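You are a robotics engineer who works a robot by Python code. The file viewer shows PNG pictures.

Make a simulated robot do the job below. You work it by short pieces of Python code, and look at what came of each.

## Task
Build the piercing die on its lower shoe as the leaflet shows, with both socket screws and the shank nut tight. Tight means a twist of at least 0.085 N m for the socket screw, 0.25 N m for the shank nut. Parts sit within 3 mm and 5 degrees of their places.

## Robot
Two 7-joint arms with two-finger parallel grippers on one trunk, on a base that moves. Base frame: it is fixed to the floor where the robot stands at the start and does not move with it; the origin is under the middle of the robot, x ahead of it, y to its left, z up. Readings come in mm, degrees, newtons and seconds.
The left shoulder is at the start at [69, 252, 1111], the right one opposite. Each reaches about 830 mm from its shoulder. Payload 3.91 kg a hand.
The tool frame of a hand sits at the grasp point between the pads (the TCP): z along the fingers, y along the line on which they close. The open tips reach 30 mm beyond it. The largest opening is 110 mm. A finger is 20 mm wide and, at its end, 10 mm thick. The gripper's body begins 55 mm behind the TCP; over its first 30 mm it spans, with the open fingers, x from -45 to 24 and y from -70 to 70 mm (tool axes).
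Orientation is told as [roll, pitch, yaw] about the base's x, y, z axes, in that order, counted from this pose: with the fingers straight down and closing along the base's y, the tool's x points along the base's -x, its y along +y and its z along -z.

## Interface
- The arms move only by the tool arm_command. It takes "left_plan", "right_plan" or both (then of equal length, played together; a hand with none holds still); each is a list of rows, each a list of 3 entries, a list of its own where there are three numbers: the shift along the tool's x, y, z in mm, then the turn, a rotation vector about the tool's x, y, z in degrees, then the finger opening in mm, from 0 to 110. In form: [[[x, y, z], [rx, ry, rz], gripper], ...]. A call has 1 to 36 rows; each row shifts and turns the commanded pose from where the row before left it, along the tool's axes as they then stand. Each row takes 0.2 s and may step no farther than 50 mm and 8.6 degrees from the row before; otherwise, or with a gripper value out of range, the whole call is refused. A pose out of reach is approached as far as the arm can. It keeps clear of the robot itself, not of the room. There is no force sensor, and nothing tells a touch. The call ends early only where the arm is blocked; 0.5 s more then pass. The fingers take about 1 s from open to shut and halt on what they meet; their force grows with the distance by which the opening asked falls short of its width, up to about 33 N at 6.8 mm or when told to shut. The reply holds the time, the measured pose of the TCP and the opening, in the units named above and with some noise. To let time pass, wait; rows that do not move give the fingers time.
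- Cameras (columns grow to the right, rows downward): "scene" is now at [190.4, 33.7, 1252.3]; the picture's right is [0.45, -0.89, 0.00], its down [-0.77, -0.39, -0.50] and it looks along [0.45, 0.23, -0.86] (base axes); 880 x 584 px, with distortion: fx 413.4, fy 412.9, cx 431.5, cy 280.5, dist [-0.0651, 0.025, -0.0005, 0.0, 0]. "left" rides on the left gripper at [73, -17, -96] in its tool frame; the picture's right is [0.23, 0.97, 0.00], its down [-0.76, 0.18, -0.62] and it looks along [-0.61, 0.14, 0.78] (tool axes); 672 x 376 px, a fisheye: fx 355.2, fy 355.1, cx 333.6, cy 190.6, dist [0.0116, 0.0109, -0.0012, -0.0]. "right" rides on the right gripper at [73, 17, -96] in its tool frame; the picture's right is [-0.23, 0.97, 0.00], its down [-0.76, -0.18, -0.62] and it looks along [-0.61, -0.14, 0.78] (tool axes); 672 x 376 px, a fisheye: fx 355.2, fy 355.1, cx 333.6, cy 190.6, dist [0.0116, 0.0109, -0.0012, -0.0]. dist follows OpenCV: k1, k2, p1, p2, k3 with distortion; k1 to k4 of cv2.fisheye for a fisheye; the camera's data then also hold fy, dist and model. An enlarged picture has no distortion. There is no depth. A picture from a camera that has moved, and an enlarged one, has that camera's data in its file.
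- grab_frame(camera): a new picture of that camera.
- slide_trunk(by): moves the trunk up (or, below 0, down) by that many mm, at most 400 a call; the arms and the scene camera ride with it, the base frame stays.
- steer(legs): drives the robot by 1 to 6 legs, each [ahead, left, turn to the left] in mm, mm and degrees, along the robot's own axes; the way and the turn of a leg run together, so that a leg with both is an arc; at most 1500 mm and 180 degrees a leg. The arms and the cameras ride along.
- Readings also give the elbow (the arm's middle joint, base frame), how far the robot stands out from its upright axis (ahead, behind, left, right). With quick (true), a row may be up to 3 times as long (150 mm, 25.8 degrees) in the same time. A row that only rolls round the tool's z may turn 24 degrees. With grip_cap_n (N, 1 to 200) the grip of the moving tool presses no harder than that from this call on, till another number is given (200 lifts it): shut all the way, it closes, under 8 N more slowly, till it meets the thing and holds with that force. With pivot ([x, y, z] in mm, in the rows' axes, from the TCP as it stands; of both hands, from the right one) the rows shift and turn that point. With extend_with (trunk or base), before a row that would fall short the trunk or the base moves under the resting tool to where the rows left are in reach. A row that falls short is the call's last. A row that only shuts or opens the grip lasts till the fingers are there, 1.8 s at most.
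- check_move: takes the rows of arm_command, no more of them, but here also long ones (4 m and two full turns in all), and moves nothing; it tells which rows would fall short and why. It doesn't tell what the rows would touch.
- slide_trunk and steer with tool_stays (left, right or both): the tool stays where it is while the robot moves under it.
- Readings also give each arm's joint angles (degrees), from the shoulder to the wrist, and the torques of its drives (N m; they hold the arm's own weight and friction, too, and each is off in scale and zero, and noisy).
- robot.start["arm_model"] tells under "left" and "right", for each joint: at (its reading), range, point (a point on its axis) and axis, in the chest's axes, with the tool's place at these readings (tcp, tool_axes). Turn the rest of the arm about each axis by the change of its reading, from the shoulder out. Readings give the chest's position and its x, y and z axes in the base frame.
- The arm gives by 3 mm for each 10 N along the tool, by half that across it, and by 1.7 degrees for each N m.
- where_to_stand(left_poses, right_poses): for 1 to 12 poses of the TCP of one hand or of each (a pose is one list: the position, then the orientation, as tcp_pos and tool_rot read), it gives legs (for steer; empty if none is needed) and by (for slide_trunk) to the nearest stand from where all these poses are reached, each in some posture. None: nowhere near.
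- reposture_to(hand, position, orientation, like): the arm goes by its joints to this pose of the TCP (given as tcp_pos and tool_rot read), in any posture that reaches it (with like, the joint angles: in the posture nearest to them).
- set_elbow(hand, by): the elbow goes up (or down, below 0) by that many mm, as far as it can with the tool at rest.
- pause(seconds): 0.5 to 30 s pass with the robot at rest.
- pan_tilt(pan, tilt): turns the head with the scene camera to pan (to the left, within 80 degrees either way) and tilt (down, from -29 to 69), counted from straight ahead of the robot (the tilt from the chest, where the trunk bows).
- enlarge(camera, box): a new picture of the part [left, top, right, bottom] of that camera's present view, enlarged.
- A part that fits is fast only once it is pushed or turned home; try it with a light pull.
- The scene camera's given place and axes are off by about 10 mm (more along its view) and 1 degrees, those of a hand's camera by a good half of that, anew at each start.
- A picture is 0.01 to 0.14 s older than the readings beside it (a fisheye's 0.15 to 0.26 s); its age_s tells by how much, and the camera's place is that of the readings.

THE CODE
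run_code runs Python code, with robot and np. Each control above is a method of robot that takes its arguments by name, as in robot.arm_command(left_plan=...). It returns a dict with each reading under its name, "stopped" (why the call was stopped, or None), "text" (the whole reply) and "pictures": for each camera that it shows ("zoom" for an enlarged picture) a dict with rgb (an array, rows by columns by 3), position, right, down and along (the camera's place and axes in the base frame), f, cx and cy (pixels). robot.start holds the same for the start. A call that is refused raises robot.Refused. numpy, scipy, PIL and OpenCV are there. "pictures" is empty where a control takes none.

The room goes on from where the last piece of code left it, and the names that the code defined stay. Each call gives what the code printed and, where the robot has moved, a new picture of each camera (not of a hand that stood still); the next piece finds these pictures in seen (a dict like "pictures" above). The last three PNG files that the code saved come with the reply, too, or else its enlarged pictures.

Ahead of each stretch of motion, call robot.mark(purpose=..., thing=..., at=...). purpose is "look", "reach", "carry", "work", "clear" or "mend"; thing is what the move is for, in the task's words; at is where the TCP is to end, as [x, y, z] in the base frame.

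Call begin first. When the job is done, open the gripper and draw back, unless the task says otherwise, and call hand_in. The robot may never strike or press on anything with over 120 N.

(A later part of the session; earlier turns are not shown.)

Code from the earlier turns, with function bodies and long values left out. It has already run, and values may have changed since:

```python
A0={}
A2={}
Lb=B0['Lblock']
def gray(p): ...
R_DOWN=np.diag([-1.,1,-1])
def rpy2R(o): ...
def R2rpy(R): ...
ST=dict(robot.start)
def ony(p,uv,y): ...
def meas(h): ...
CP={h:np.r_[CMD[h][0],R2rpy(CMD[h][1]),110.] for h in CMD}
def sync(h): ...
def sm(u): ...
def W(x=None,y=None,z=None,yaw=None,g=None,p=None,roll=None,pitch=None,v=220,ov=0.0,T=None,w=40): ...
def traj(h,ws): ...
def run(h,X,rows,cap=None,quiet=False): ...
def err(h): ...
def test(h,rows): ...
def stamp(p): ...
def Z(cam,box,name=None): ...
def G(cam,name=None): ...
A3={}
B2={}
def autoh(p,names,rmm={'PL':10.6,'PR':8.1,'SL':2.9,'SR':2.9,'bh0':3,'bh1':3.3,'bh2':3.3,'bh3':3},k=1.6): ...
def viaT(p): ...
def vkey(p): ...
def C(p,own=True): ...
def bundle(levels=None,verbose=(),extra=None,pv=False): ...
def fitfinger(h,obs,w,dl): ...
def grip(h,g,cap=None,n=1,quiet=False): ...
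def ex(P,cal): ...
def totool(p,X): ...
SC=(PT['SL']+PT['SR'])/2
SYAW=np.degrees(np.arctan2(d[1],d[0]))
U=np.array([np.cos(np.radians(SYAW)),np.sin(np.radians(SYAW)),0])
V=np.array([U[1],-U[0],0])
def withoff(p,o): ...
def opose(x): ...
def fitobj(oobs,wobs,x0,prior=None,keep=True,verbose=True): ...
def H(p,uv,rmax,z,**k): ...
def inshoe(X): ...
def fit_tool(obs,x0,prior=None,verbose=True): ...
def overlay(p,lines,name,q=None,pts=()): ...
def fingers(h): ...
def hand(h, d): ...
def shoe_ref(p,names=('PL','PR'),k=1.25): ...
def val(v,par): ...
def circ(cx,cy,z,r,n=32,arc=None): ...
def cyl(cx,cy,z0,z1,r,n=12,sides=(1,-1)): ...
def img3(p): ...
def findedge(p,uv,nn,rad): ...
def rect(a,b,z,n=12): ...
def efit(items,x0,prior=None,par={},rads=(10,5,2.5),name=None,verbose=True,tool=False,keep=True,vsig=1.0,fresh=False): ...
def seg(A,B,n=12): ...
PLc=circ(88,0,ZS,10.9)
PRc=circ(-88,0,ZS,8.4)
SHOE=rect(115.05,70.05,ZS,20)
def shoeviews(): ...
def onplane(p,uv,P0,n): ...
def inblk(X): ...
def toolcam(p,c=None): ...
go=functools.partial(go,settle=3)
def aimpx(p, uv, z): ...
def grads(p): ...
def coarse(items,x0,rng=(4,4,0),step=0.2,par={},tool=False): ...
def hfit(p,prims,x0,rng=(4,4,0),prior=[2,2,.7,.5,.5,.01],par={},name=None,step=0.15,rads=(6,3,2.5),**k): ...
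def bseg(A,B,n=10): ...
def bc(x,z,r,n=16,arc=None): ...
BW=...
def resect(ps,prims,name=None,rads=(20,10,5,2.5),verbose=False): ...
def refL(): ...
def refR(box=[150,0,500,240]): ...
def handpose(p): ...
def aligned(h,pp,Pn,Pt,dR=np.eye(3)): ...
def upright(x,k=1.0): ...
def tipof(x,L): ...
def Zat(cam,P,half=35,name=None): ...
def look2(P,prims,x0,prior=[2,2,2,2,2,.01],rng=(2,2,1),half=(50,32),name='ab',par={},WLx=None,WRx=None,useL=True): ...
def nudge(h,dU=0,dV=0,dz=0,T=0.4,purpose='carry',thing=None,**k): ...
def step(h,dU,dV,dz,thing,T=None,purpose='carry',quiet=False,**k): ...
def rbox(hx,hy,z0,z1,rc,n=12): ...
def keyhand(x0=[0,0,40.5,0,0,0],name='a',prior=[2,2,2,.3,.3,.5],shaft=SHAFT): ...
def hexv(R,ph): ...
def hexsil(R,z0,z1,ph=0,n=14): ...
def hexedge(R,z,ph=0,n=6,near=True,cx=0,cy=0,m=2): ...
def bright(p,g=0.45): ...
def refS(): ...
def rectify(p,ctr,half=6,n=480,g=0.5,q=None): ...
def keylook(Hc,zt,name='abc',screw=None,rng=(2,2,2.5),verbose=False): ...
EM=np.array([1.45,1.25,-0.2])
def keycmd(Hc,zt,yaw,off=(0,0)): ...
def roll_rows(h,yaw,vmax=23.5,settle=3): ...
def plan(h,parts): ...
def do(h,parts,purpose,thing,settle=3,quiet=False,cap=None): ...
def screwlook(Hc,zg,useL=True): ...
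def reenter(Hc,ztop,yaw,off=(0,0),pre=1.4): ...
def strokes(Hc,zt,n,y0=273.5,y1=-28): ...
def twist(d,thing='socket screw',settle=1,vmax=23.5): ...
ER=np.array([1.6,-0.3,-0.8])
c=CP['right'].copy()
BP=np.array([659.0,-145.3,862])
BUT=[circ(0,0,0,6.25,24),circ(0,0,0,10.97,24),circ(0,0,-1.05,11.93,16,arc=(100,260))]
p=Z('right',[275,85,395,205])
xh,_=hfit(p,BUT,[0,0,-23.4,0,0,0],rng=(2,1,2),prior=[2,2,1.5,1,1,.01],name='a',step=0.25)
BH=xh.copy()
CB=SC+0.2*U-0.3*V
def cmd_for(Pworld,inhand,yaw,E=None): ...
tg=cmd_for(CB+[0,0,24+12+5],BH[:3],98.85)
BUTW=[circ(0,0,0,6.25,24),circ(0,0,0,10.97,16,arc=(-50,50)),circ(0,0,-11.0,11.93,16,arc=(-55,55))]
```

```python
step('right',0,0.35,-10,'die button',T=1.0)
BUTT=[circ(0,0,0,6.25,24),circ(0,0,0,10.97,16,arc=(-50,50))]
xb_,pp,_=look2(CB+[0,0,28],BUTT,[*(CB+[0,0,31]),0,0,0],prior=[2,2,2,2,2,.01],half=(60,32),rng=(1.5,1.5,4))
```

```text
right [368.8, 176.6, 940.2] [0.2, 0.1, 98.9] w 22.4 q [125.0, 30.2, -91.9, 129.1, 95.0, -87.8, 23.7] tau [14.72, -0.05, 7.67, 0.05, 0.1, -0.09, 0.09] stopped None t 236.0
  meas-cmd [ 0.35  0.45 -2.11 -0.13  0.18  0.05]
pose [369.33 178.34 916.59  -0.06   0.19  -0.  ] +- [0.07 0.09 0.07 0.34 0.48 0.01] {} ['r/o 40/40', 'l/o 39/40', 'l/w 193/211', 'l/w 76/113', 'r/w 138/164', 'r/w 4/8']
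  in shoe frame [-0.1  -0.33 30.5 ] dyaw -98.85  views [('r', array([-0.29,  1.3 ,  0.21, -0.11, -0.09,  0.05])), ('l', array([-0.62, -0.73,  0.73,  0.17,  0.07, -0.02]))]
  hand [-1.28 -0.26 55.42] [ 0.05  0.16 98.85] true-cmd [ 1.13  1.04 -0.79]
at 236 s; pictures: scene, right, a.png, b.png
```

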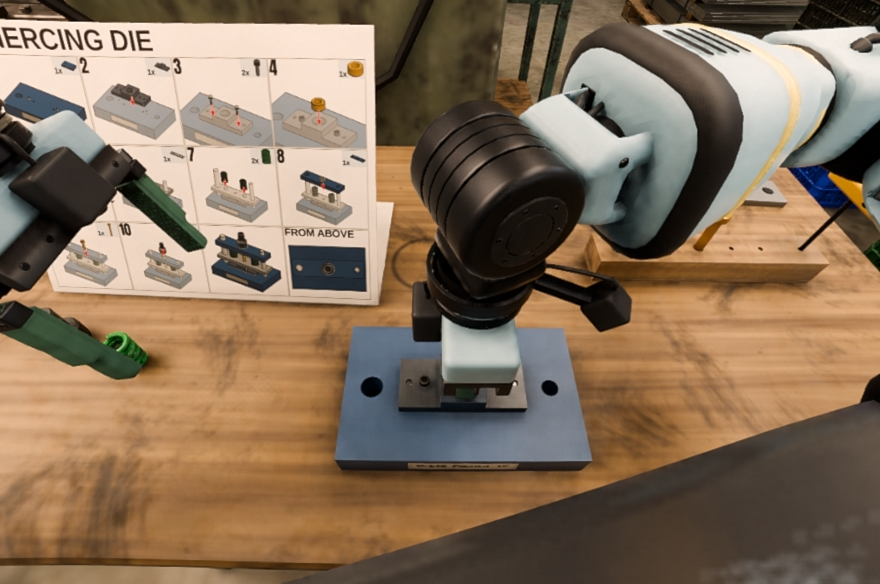

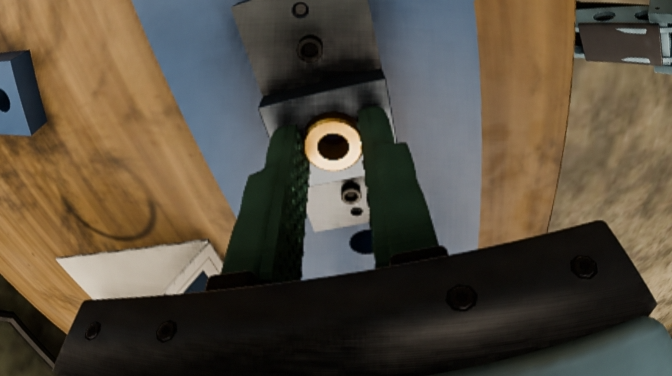

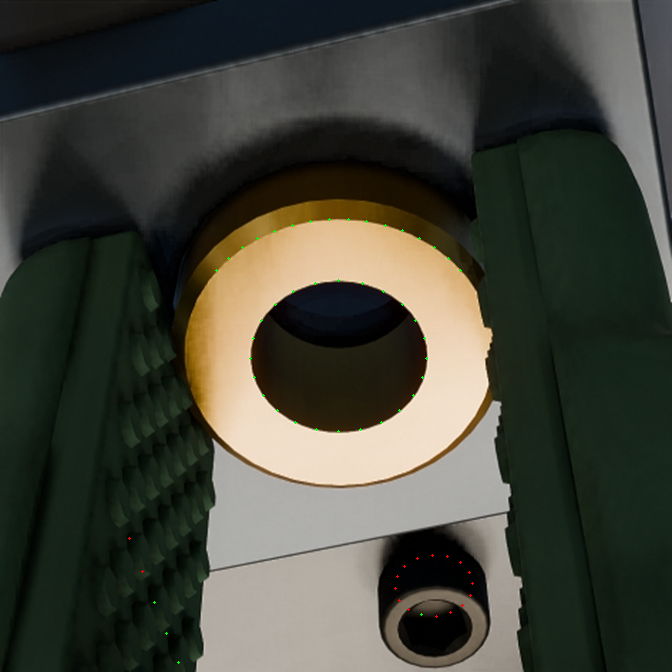

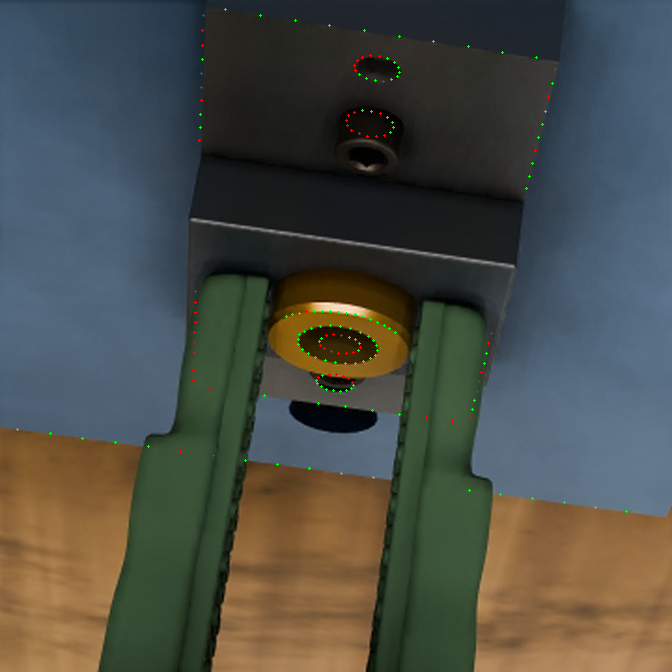

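```python
c=CP['right'].copy()
go('right',[W(g=29,T=0.4),W(z=c[2]+12,T=0.5),W(g=6,T=0.4,ov=0.0)],'work','die button')
xb_,pp,_=look2(CB+[0,0,26],BUTT,[*(CB+[0,0,27]),0,0,0],prior=[1,1,3,2,2,.01],half=(60,32),rng=(0.6,0.6,4.5))
```

```text
right [368.4, 176.8, 951.4] [0.1, 0.1, 98.9] w 6.9 q [126.0, 30.3, -90.7, 129.0, 96.6, -88.6, 23.6] tau [14.58, -0.32, 7.48, -0.46, 0.05, -0.05, 0.07] stopped None t 238.8
  meas-cmd [-0.05  0.65 -2.91 -0.11  0.08  0.05]
pose [369.35 178.5  909.9    0.05   0.08  -0.  ] +- [0.07 0.1  0.08 0.41 0.59 0.01] {} ['r/o 28/29', 'l/o 38/38', 'l/w 198/210', 'l/w 80/104', 'r/w 114/130', 'r/w 0/0']
  in shoe frame [ 0.06 -0.29 23.81] dyaw -98.85  views [('r', array([ 1.35,  1.43, -0.37, -0.12, -0.04,  0.09])), ('l', array([-0.59, -0.74,  0.74,  0.18,  0.06, -0.03]))]
  hand [-1.55 -0.21 65.89] [ 0.11  0.11 98.97] true-cmd [ 1.22  0.77 -2.32]
at 239 s; pictures: scene, right, a.png, b.png
```

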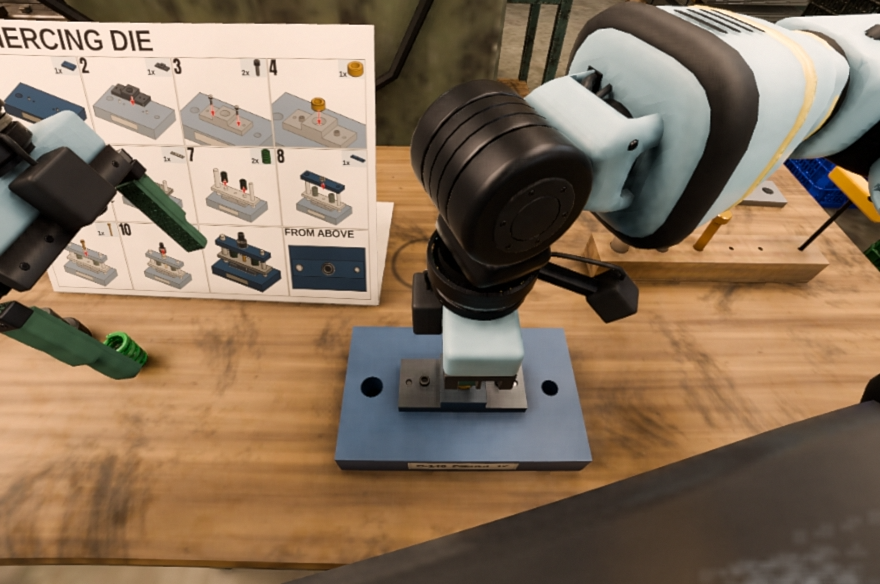

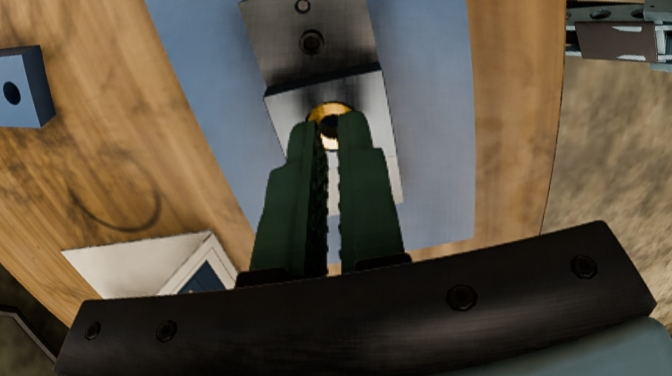

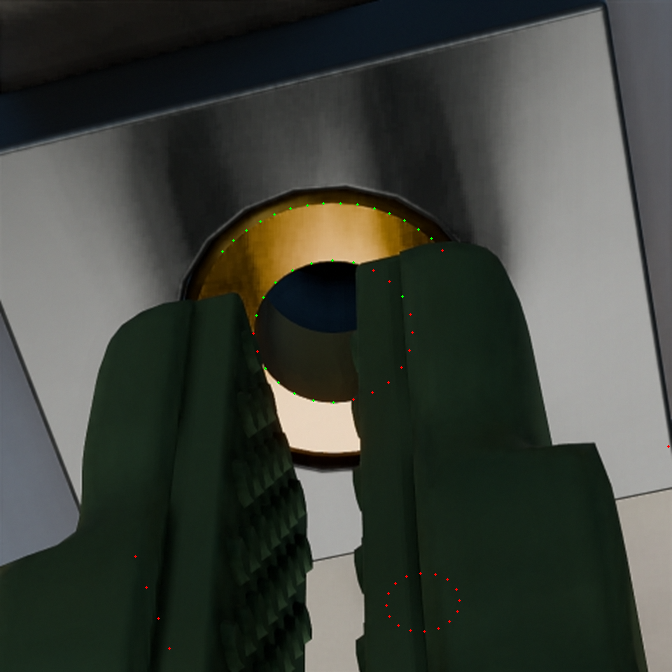

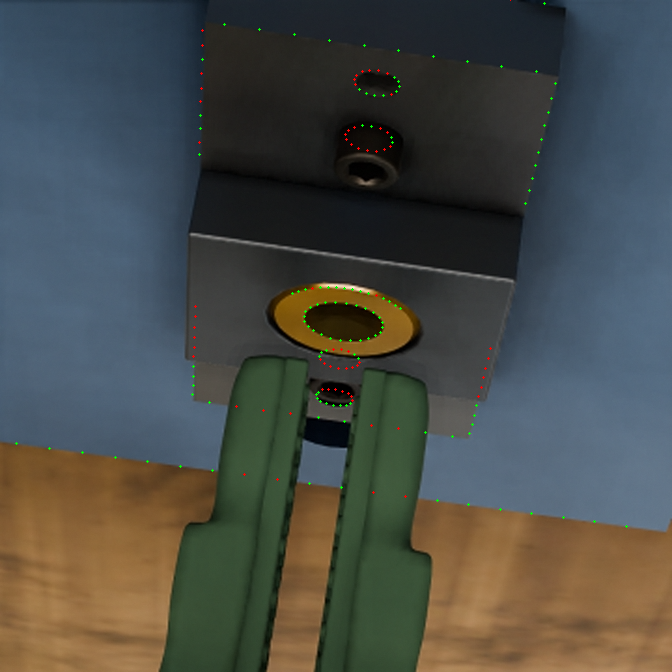

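```python
def PIL(r,z0=-105,z1=-6): return [circ(0,0,0,lambda p:val(r,p)-p['ch'],20),cyl(0,0,z0,z1,r,16),circ(0,0,lambda p:-p['ch'],r,12,arc=(-70,70))]
PX={}
for n,P0,r in (('A',[590.9,0.5,1005],10.3),('B',[599.5,-54,1005],8)):
    par=dict(r=(r,.6),ch=(2,.5));it=[(p,'o',PIL('r')) for p in (A3['rack'],A2['rack'],A0['rack'],Lb)]
    x0=coarse(it,[*P0,0,0,0],(2,2,2),0.4,par)
    PX[n]=efit(it,x0,prior=[3,3,3,2,2,.01],par=par,rads=(10,6,3,2.5),name='a' if n=='A' else 'b')
par=dict(rh=(10,.6),rs=(6,.5),ch=(1,.3),hh=(10,2))
PUN=[circ(0,0,0,lambda p:p['rh']-p['ch'],20),cyl(0,0,lambda p:-p['hh']+1,-1.5,'rh',6),circ(0,0,lambda p:-p['hh'],'rh',12,arc=(-70,70)),cyl(0,0,-55,-22,'rs',12)]
it=[(p,'o',PUN) for p in (A3['rack'],A2['rack'],A0['rack'],Lb,B2['rack'])]
PX['P']=efit(it,coarse(it,[606.9,-103.5,950.5,0,0,0],(2,2,2),0.4,par),prior=[3,3,3,2,2,.01],par=par,rads=(10,6,3,2.5),name='c')
```

```text
pose [ 590.42   -0.02 1005.49    0.05   -0.19   -0.  ] +- [1.54 0.7  1.12 0.14 0.31 0.01] {'r': (10.9, 0.06), 'ch': (2.2, 0.11)} ['s/o 57/62', 's/o 56/64', 's/o 60/63', 'l/o 63/63']
  in shoe frame [-210.33  190.7   119.39] dyaw -98.85  views [('s', array([ 0.03, -0.02,  0.01,  0.  ,  0.  ,  0.  ])), ('s', array([-0.09, -0.04, -0.03,  0.01, -0.01, -0.01])), ('s', array([-0.  ,  0.01, -0.  , -0.01,  0.  , -0.  ])), ('l', array([-0.03, -0.2 , -0.05,  0.01,  0.  ,  0.05]))]
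pose [ 599.19  -54.56 1005.26    0.03   -0.18    0.  ] +- [1.6  0.83 1.14 0.16 0.32 0.01] {'r': (8.41, 0.06), 'ch': (2.19, 0.1)} ['s/o 58/61', 's/o 58/63', 's/o 61/64', 'l/o 60/62']
  in shoe frame [-265.58  190.97  119.16] dyaw -98.85  views [('s', array([ 0.02, -0.02,  0.  ,  0.  , -0.  ,  0.  ])), ('s', array([-0.07, -0.03, -0.02,  0.  , -0.01, -0.01])), ('s', array([ 0.02,  0.01, -0.01, -0.01,  0.01, -0.  ])), ('l', array([ 0.01, -0.15, -0.02,  0.  ,  0.01,  0.04]))]
pose [ 605.83 -103.28  951.32   -0.1    -0.36   -0.  ] +- [1.42 0.78 1.18 0.2  0.38 0.01] {'rh': (9.83, 0.08), 'rs': (5.82, 0.06), 'ch': (0.86, 0.1), 'hh': (10.02, 0.16)} ['s/o 67/68', 's/o 62/63', 's/o 63/64', 'l/o 61/64', 'r/o 67/68']
  in shoe frame [-314.74  190.04   65.22] dyaw -98.85  views [('s', array([-0.  ,  0.03, -0.02, -0.  , -0.  ,  0.  ])), ('s', array([-0.26,  0.02, -0.01, -0.01, -0.04, -0.02])), ('s', array([-0.08, -0.04,  0.04, -0.  , -0.01, -0.01])), ('l', array([-0.04, -0.2 , -0.1 ,  0.03, -0.02,  0.04])), ('r', array([-0.48,  0.14,  0.  , -0.02, -0.05,  0.02]))]
at 239 s; pictures: a.png, b.png, c.png
```

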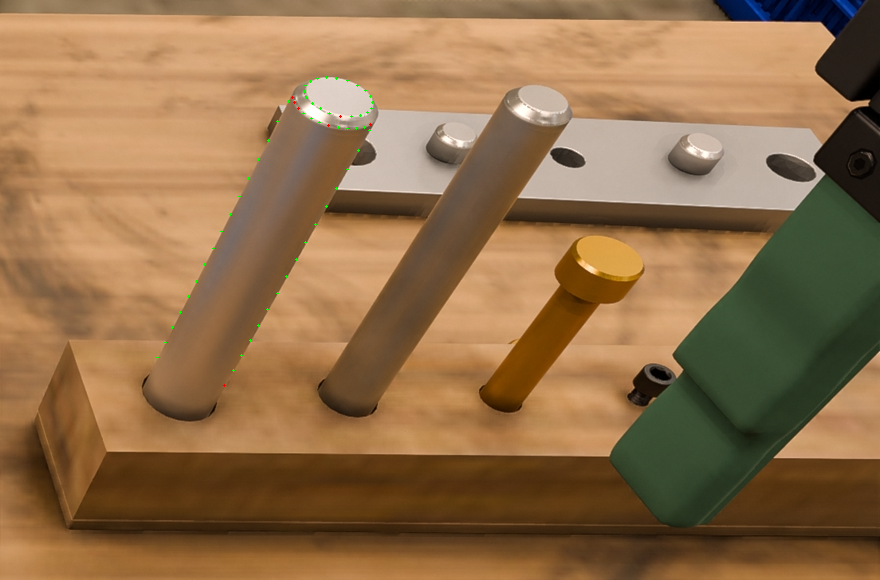

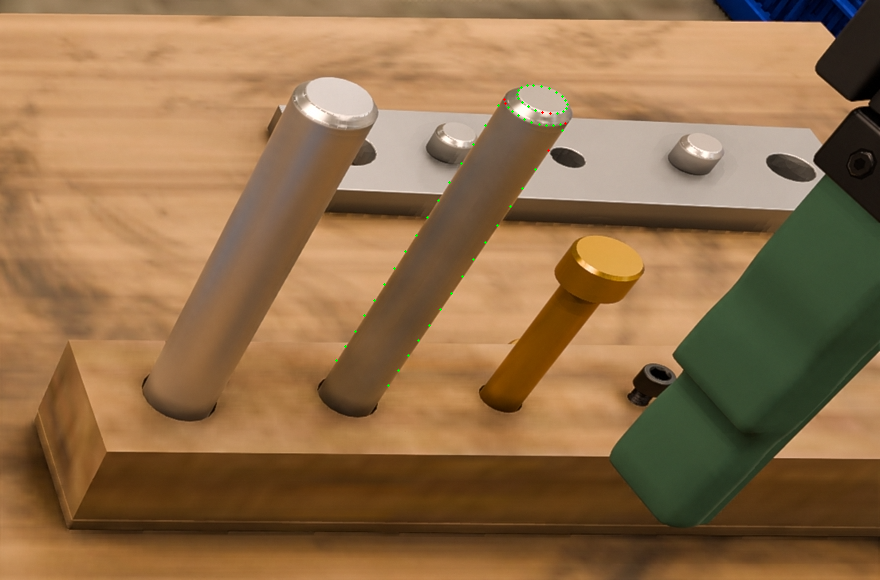

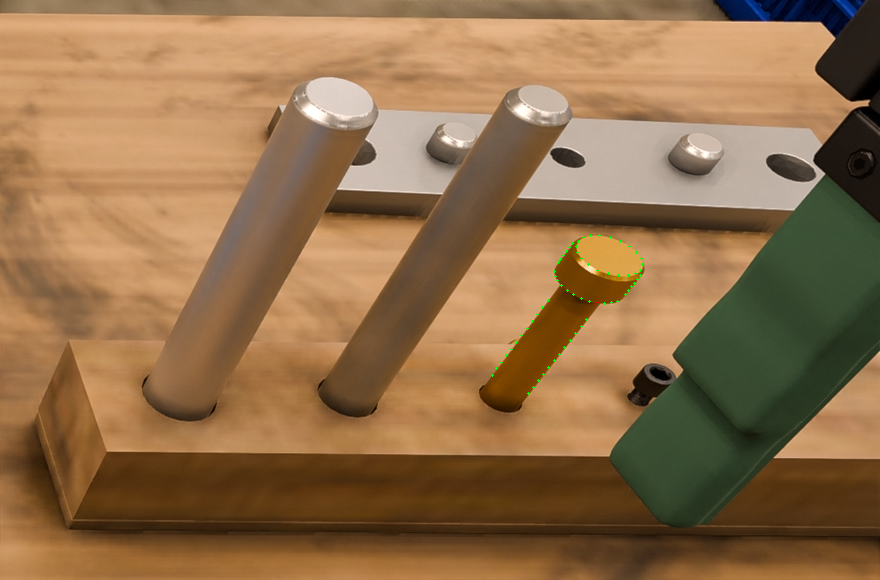

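```python
ER=np.array([1.6,0.2,-1.0])
PB=PX['B'][0][:3]
go('right',[W(z=1055,g=42,v=170),W(p=(PB-ER)[:2],ov=0.55,v=200),W(z=992,ov=0.15,v=120)],'reach','thin guide pillar')
def PILm(r,z0=-105,z1=-6): return [circ(0,0,0,r-2.2,20),cyl(0,0,z0,z1,r,16),circ(0,0,-2.2,r,12,arc=(-70,70))]
p=Z('right',[250,50,420,270]);xh,_=hfit(p,PILm(8.41),[0,0,14.3,0,0,0],rng=(4,4,2),prior=[2,2,1.5,.4,.4,.01],name='a',step=0.25)
```

```text
right [599.0, -53.9, 988.5] [0.1, 0.0, 98.9] w 41.8 q [123.5, 69.7, -84.4, 107.4, 94.6, -99.1, -36.8] tau [13.38, -1.13, 8.47, -0.03, 0.09, -0.09, 0.07] stopped None t 243.3
  meas-cmd [ 1.41  0.86 -3.5  -0.02  0.1   0.05]
pose [-0.65  0.24 16.95 -0.01  0.03  0.  ] +- [0.31 0.09 0.36 0.1  0.29 0.01] {} ['r/o 45/59']
at 243 s; pictures: scene, right, a.png
```

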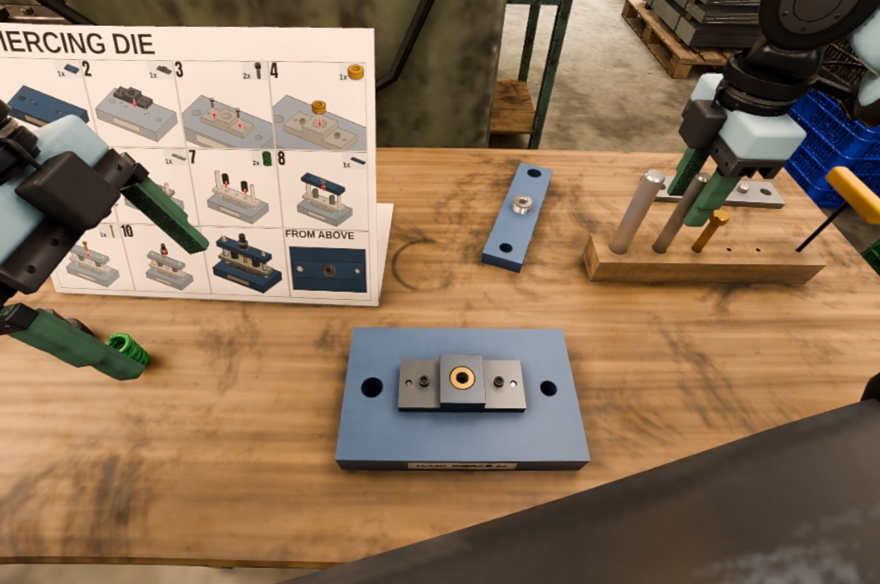

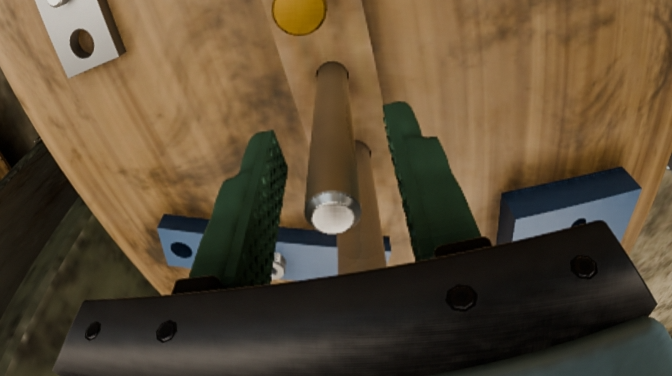

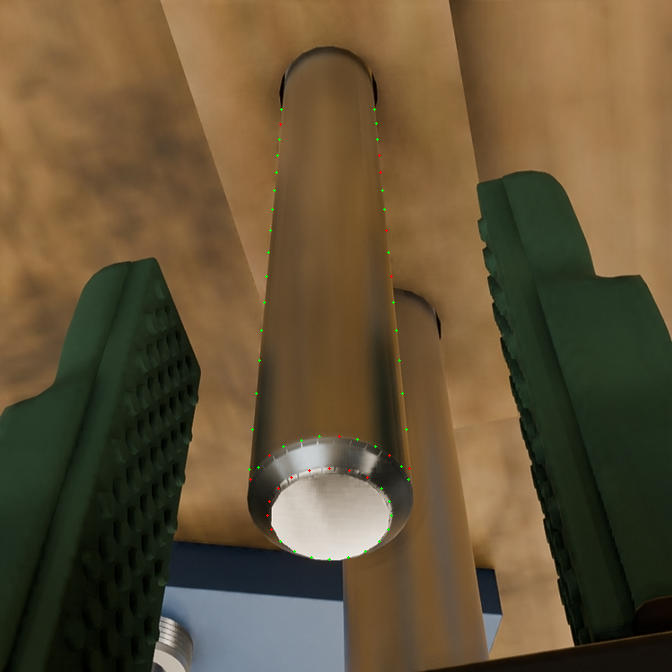

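```python
tg=CP['right'][:3]+hand('right',[xh[0]*0.7,xh[1]*0.7,xh[2]-30])
go('right',[W(p=tg,g=26,T=0.6)],'reach','thin guide pillar',settle=1,quiet=True)
grip('right',0,n=2)
p=Z('right',[250,50,420,290]);xh,_=hfit(p,PILm(8.41),[0,0,30,0,0,0],rng=(2,1,2),prior=[2,2,1.5,.6,.4,.01],step=0.25)
EM=np.array([1.2,1.1,-1.6]);PRw=SC-88*U;PLw=SC+88*U
c=CP['right'].copy();tg=cmd_for(PRw+[0,0,151+12],xh[:3],98.85)
go('right',[W(z=c[2]+46,T=1.1),W(z=1052,ov=0.5,v=100),W(525,-50,ov=0.8,v=150),W(p=tg[:2],ov=0.5),W(z=tg[2],ov=0.25,v=70)],'carry','thin guide pillar')
Zat('scene',PRw+[0,0,15],40,'a.png');Zat('left',PRw+[0,0,15],35,'b.png');Zat('right',PRw+[0,0,15],45,'c.png')
```

```text
right [598.1, -54.7, 977.0] [0.1, 0.0, 98.9] w 16.6 q [122.1, 70.0, -84.8, 107.7, 93.7, -97.6, -37.0] tau [12.68, -0.72, 8.6, -0.07, 0.02, -0.04, 0.05] stopped None t 245.0
  meas-cmd [ 0.6   0.54 -1.95 -0.02  0.1   0.05]
pose [ 3.04 -0.75 26.33 -0.2  -0.03  0.  ] +- [0.42 0.12 0.42 0.11 0.3  0.01] {} ['r/o 44/56']
right [382.8, 86.6, 1021.8] [0.1, 0.0, 98.9] w 16.6 q [131.5, 48.0, -81.5, 137.6, 109.2, -95.7, 16.2] tau [13.4, -0.42, 7.27, -2.06, 0.09, -0.1, 0.08] stopped None t 249.1
  meas-cmd [ 1.1  -0.72 -2.56 -0.02  0.1   0.05]
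at 249 s; pictures: scene, right, a.png, b.png, c.png
```

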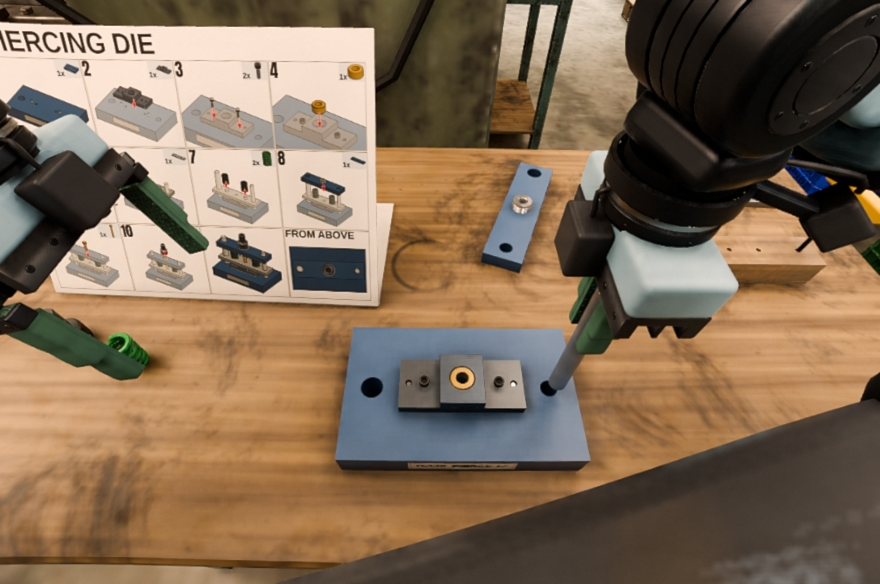

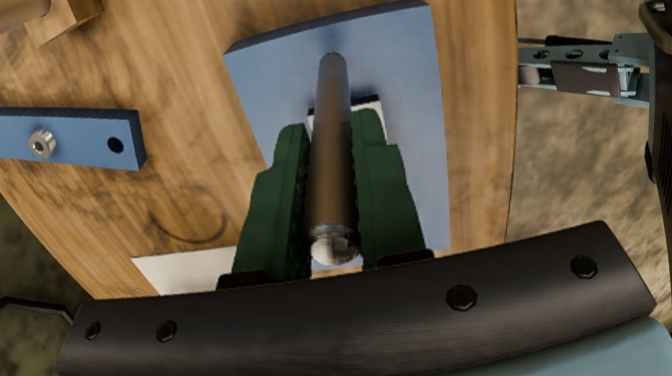

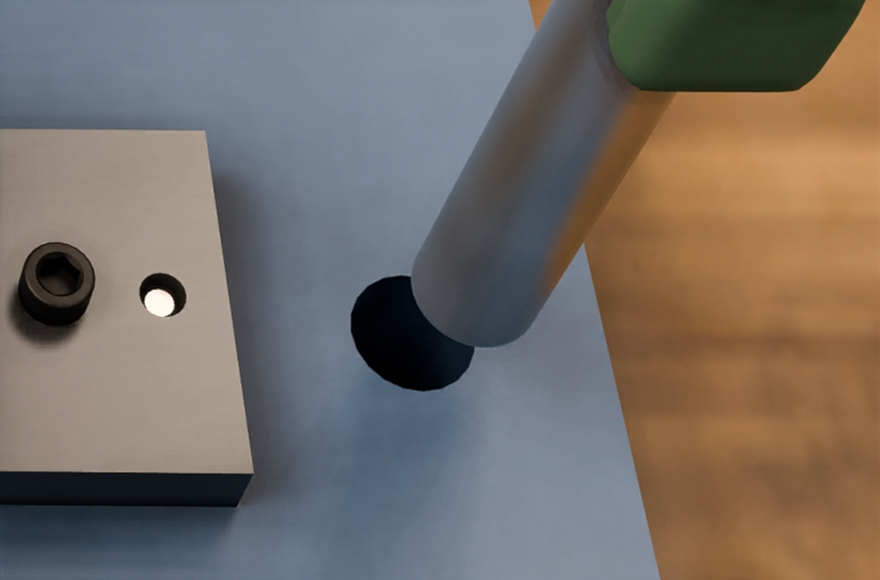

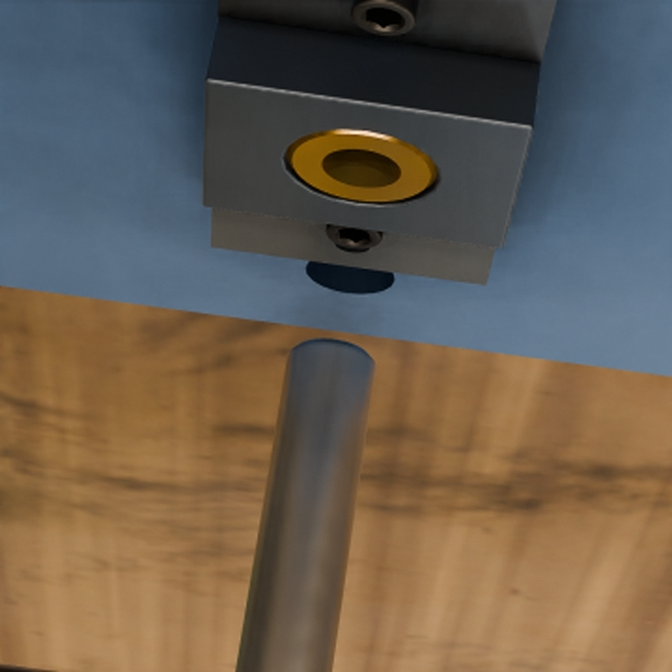

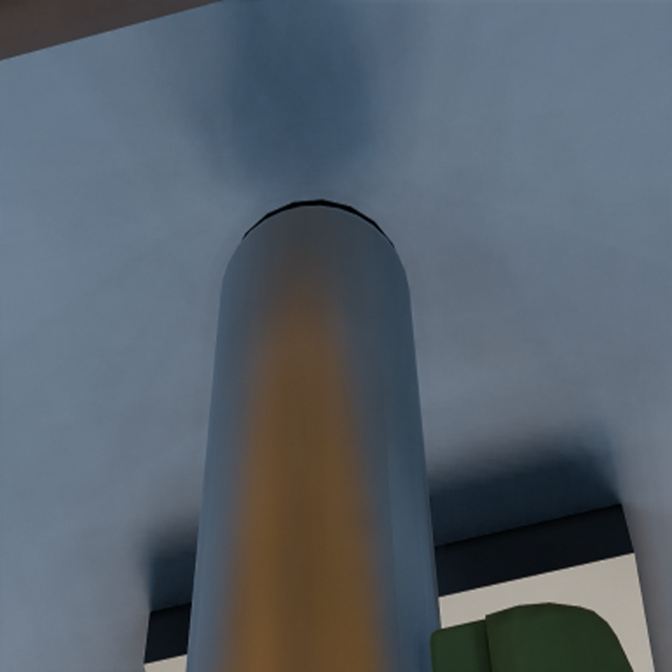

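```python
BWn=[g for i,g in enumerate(BW) if i not in (1,3)]
WL=[PLc]+SHOE+BWn+[bseg((60,25,0),(60,-25,0))];WR=[PLc,PRc]+SHOE+BWn;WS=[PLc,PRc]+SHOE+BWn
def look3(P,prS,prL,prR,x0,rng=(4,4,3),prior=[3,3,3,1,1,.01],half=(45,45,60),par={},name='abc',boxR=[150,0,500,260],step=0.25,PL_=None,rads=(6,3,2.5)):
    Lw,_=refL();Sw,_=refS();Rw,_=refR(boxR);it=[];wi=[(Lw,'w',WL),(Rw,'w',WR),(Sw,'w',WS)]
    for cam,pr,hf,w in (('scene',prS,half[0],WS),('left',prL,half[1],WL),('right',prR,half[2],WR)):
        if pr: q=Zat(cam,P,hf);it.append((q,'o',pr));wi.append((q,'w',w))
    x=coarse(it,x0,rng,step,par)
    x,pr=efit(it+wi,x,prior=prior,par=par,name=name,rads=rads)
    pp,Rt=handpose(Rw);print('  hand',inshoe(pp),R2rpy(Rt),'true-cmd',pp-CP['right'][:3],'| obj in hand',R_DOWN@Rt.T@(x[:3]-pp));return x,pp,pr
def PILb(r,top): return [circ(0,0,0,r,16,arc=(-75,75)),cyl(0,0,3,top,r,16)]
xp,pp,_=look3(PRw+[0,0,35],PILb(8.41,60),PILb(8.41,60),PILb(8.41,75),[*(PRw-3*U+[0,0,17]),0,0,SYAW])
```

```text
pose [382.78  86.99 902.22   0.12  -0.06  98.85] +- [0.07 0.07 0.15 0.1  0.15 0.01] {} ['s/o 48/48', 'l/o 36/48', 'r/o 43/46', 'l/w 196/207', 'r/w 101/135', 's/w 220/225', 's/w 61/85', 'l/w 50/53', 'r/w 33/38']
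  in shoe frame [-92.43  -1.09  16.13] dyaw 0.00  views [('s', array([-0.19,  0.09, -0.02, -0.01, -0.01, -0.02])), ('l', array([-0.42, -0.47,  0.53,  0.2 ,  0.05, -0.04])), ('r', array([ 1.36,  0.63,  0.34, -0.02,  0.06,  0.03]))]
  hand [-92.66  -0.71 136.39] [ 0.05  0.02 98.99] true-cmd [ 1.49 -0.5  -1.87] | obj in hand [   0.26    0.27 -120.26]
at 249 s; pictures: a.png, b.png, c.png
```

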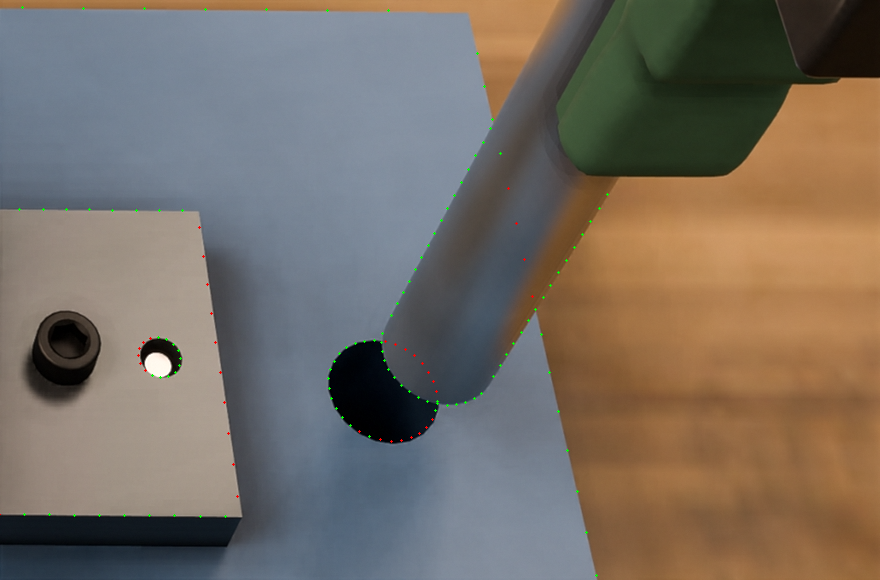

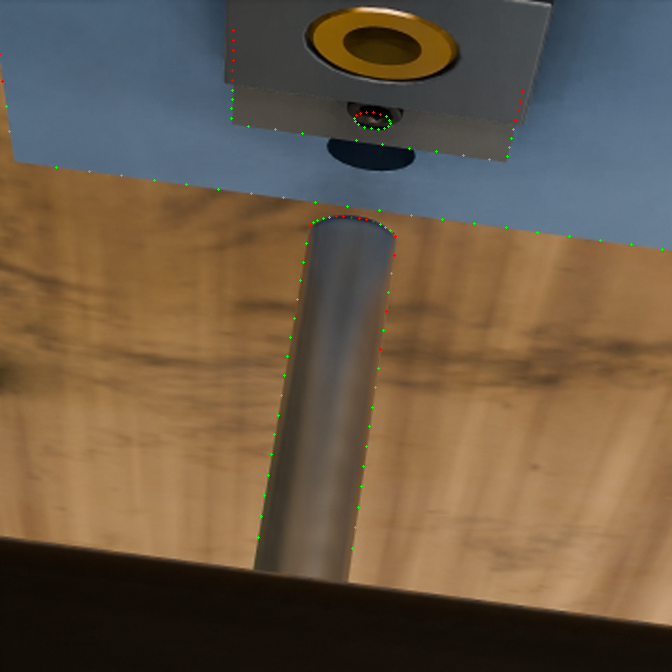

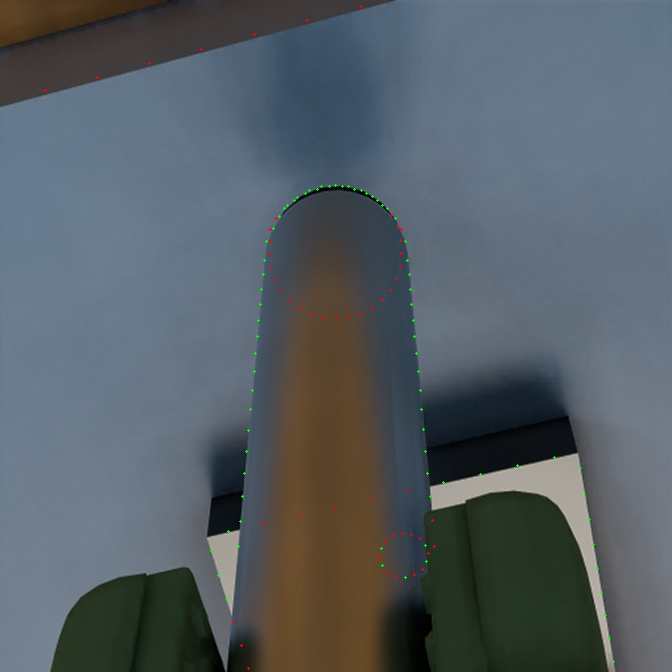

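```python
step('right',3.6,1.1,-22,'thin guide pillar',T=1.2)
def handz(box=[150,0,500,260],verbose=True):
    Rw,_=refR(box);pp,Rt=handpose(Rw)
    if verbose: print('  hand',inshoe(pp),R2rpy(Rt),'true-cmd',pp-CP['right'][:3])
    return pp,Rt
pp,Rt=handz();Zat('scene',PRw+[0,0,15],40,'a.png');P1=Z('right',[280,190,390,290],'b.png')
```

```text
right [382.6, 90.1, 1000.5] [0.1, 0.0, 98.9] w 16.6 q [130.2, 47.5, -84.3, 138.2, 105.7, -93.6, 16.6] tau [12.91, -0.44, 7.54, -1.53, -0.04, -0.1, 0.1] stopped None t 251.2
  meas-cmd [ 0.37 -0.95 -1.86 -0.02  0.1   0.05]
  hand [-88.25   0.41 114.51] [ 0.06  0.   98.96] true-cmd [ 1.38  0.31 -1.75]
at 251 s; pictures: scene, right, a.png, b.png
```

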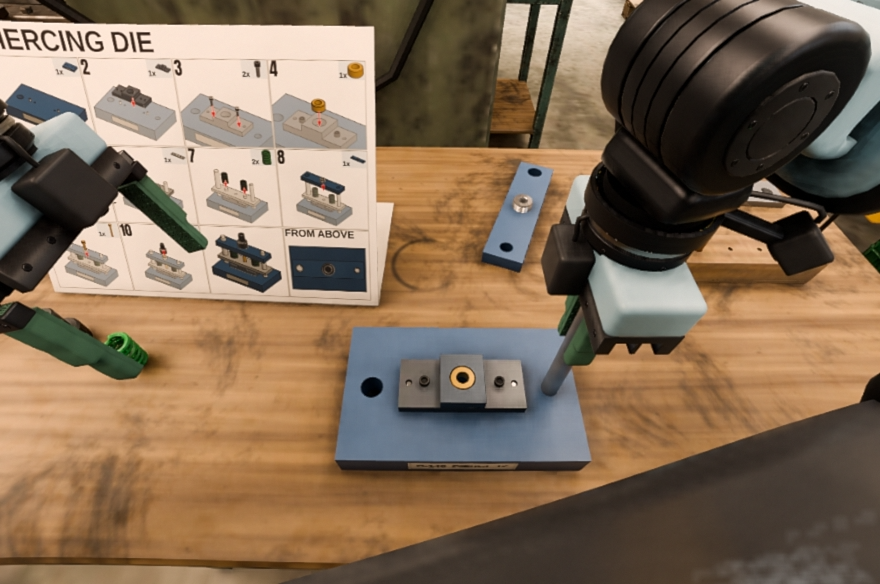

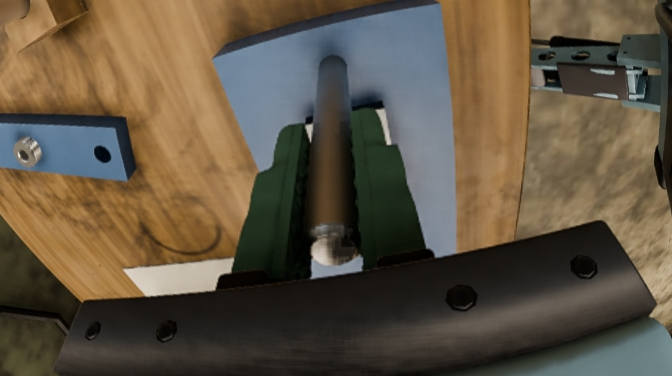

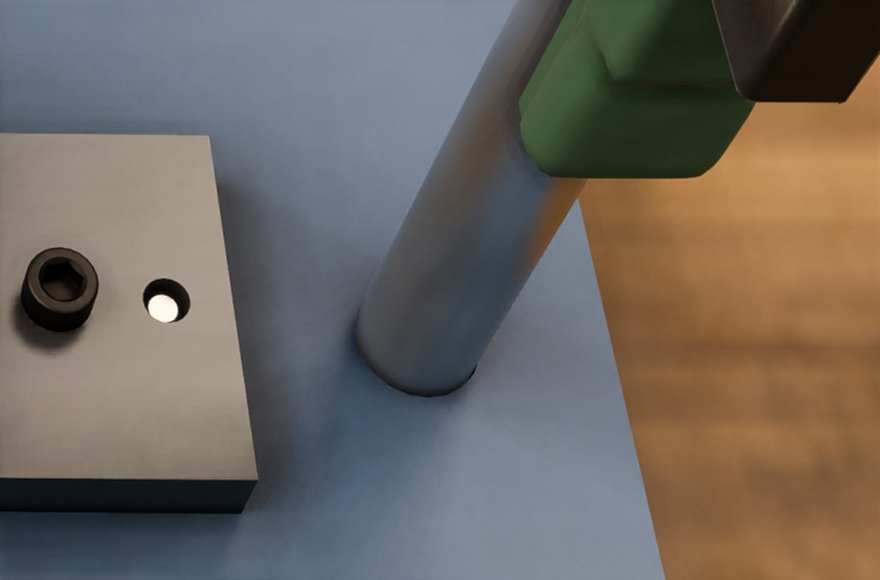

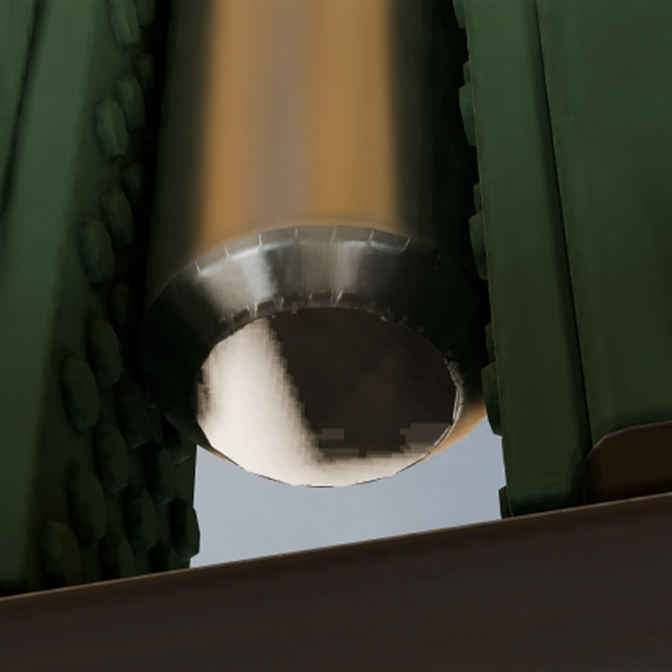

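```python
def topv():
    p=Z('right',[280,190,390,290]);g=gray(p)[:,300:360].mean(1);return p
for dz in (-14,-10):
    c=CP['right'].copy();go('right',[W(z=c[2]+dz,T=0.8)],'work','thin guide pillar',quiet=True);pp,Rt=handz()
    print('depth',122.5-inshoe(pp)[2],ST['right_joint torques'])
    if (pp-CP['right'][:3])[2]>3: break
Z('right',[280,190,390,290],'b.png')
```

```text
hand [-88.38   0.3  100.69] [ 0.05 -0.01 98.9 ] true-cmd [ 1.29  0.16 -1.58]
depth 21.812916695851868 [13.18, -0.28, 7.36, -1.36, -0.04, -0.12, 0.06]
  hand [-88.56   0.99  90.28] [ 0.45 -0.02 98.92] true-cmd [ 2.01  0.09 -1.98]
depth 32.216775355539426 [13.49, -0.01, 7.33, -1.49, -0.5, -0.27, 0.08]
at 254 s; pictures: scene, right, b.png
```

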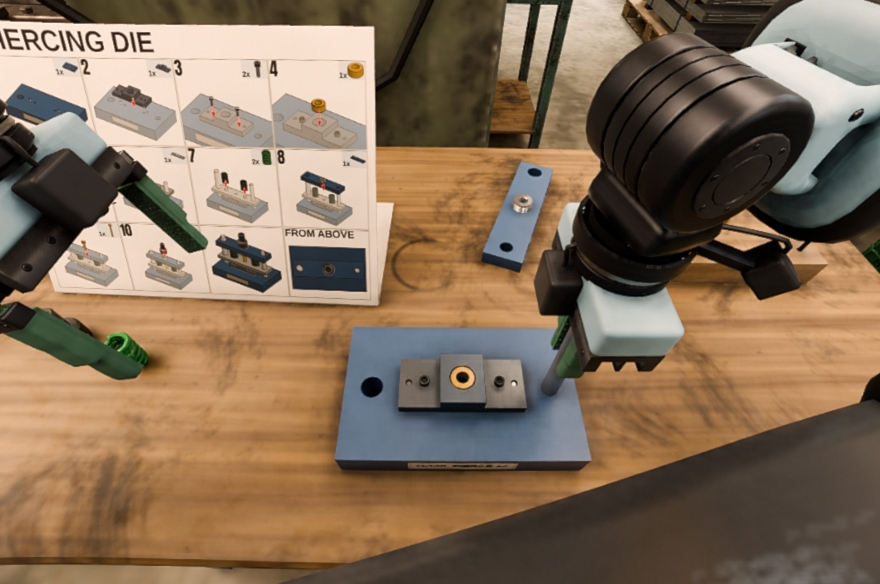

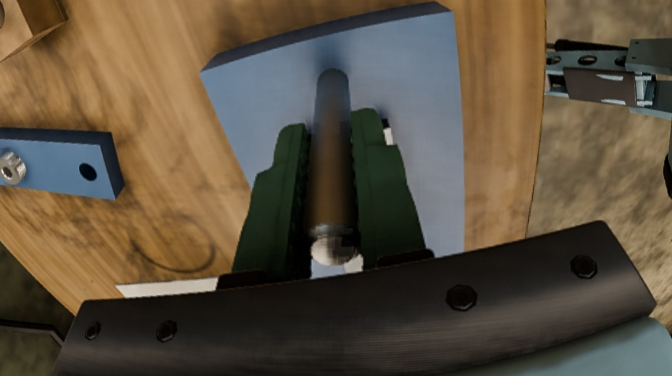

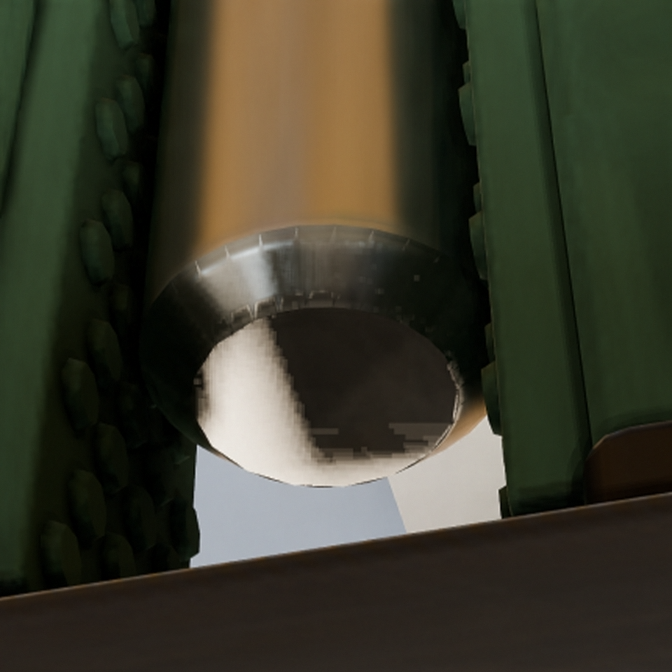

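```python
step('right',0.2,-0.6,-9,'thin guide pillar',T=0.9,purpose='work',quiet=True);pp,Rt=handz();print('depth',122.5-inshoe(pp)[2],ST['right_joint torques'])
Z('right',[280,190,390,290],'b.png')
```

```text
hand [-88.05  -0.03  89.26] [-0.07  0.14 98.9 ] true-cmd [1.55 0.33 5.99]
depth 33.24422129793663 [9.33, -1.44, 3.29, -0.22, -0.47, 0.23, 0.08]
at 256 s; pictures: scene, b.png
```

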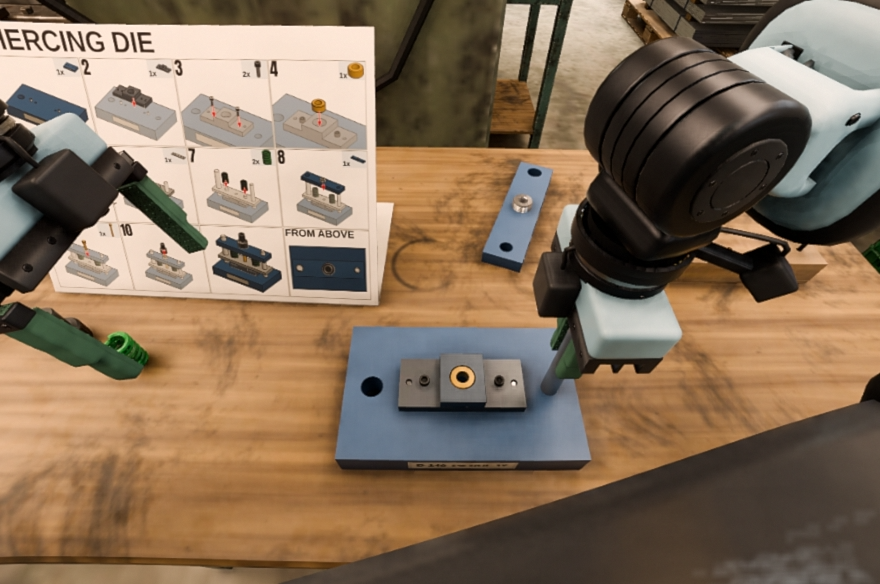

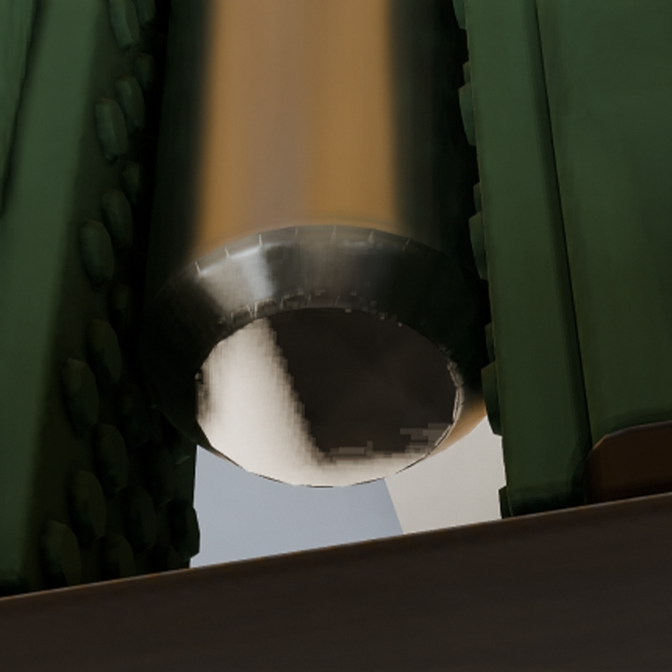

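```python
c=CP['right'].copy()
go('right',[W(z=c[2]+7.5,T=0.4),W(g=36,T=0.4),W(z=1052,v=170,ov=0.2)],'clear','thin guide pillar',settle=0,quiet=True)
PA=PX['A'][0][:3];ER=np.array([1.6,0.4,-2.5])
go('right',[W(z=1056,T=0.3),W(p=(PA-ER)[:2],g=44,ov=0.9,v=200),W(z=992,ov=0.15,v=120)],'reach','thick guide pillar')
p=Z('right',[240,50,430,280]);xh,_=hfit(p,PILm(10.9),[0,0,16,0,0,0],rng=(4,4,2),prior=[2,2,1.5,.4,.4,.01],name='a',step=0.25)
Sw,_=refS();ps=Zat('scene',PRw+[0,0,70],90)
it=[(ps,'o',PILm(8.41))];xB,_=efit(it+[(ps,'w',WS),(Sw,'w',WS)],coarse(it,[*(PRw+[0,0,117]),0,0,SYAW],(2,2,2),0.3),prior=[1,1,2,.5,.5,.01],name='b',rads=(6,3,2.5))
```

```text
right [591.0, 0.6, 989.2] [-0.2, -0.2, 99.0] w 43.7 q [122.1, 62.3, -83.5, 107.2, 94.4, -98.5, -29.7] tau [14.22, -0.15, 8.36, 0.17, 0.06, -0.1, 0.11] stopped None t 261.3
  meas-cmd [ 2.18  1.02 -2.8   0.23 -0.17  0.15]
pose [-0.64  1.98 16.54  0.13 -0.13 -0.  ] +- [0.24 0.07 0.3  0.09 0.25 0.01] {} ['r/o 50/60']
pose [ 383.03   91.64 1003.6    -0.04   -0.01   98.85] +- [0.69 0.37 0.99 0.4  0.29 0.01] {} ['s/o 51/64', 's/w 90/99', 's/w 208/220']
  in shoe frame [-87.88  -0.13 117.5 ] dyaw -0.00  views [('s', array([-0.27,  0.01,  0.15, -0.01, -0.01, -0.04]))]
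at 261 s; pictures: scene, right, a.png, b.png
```

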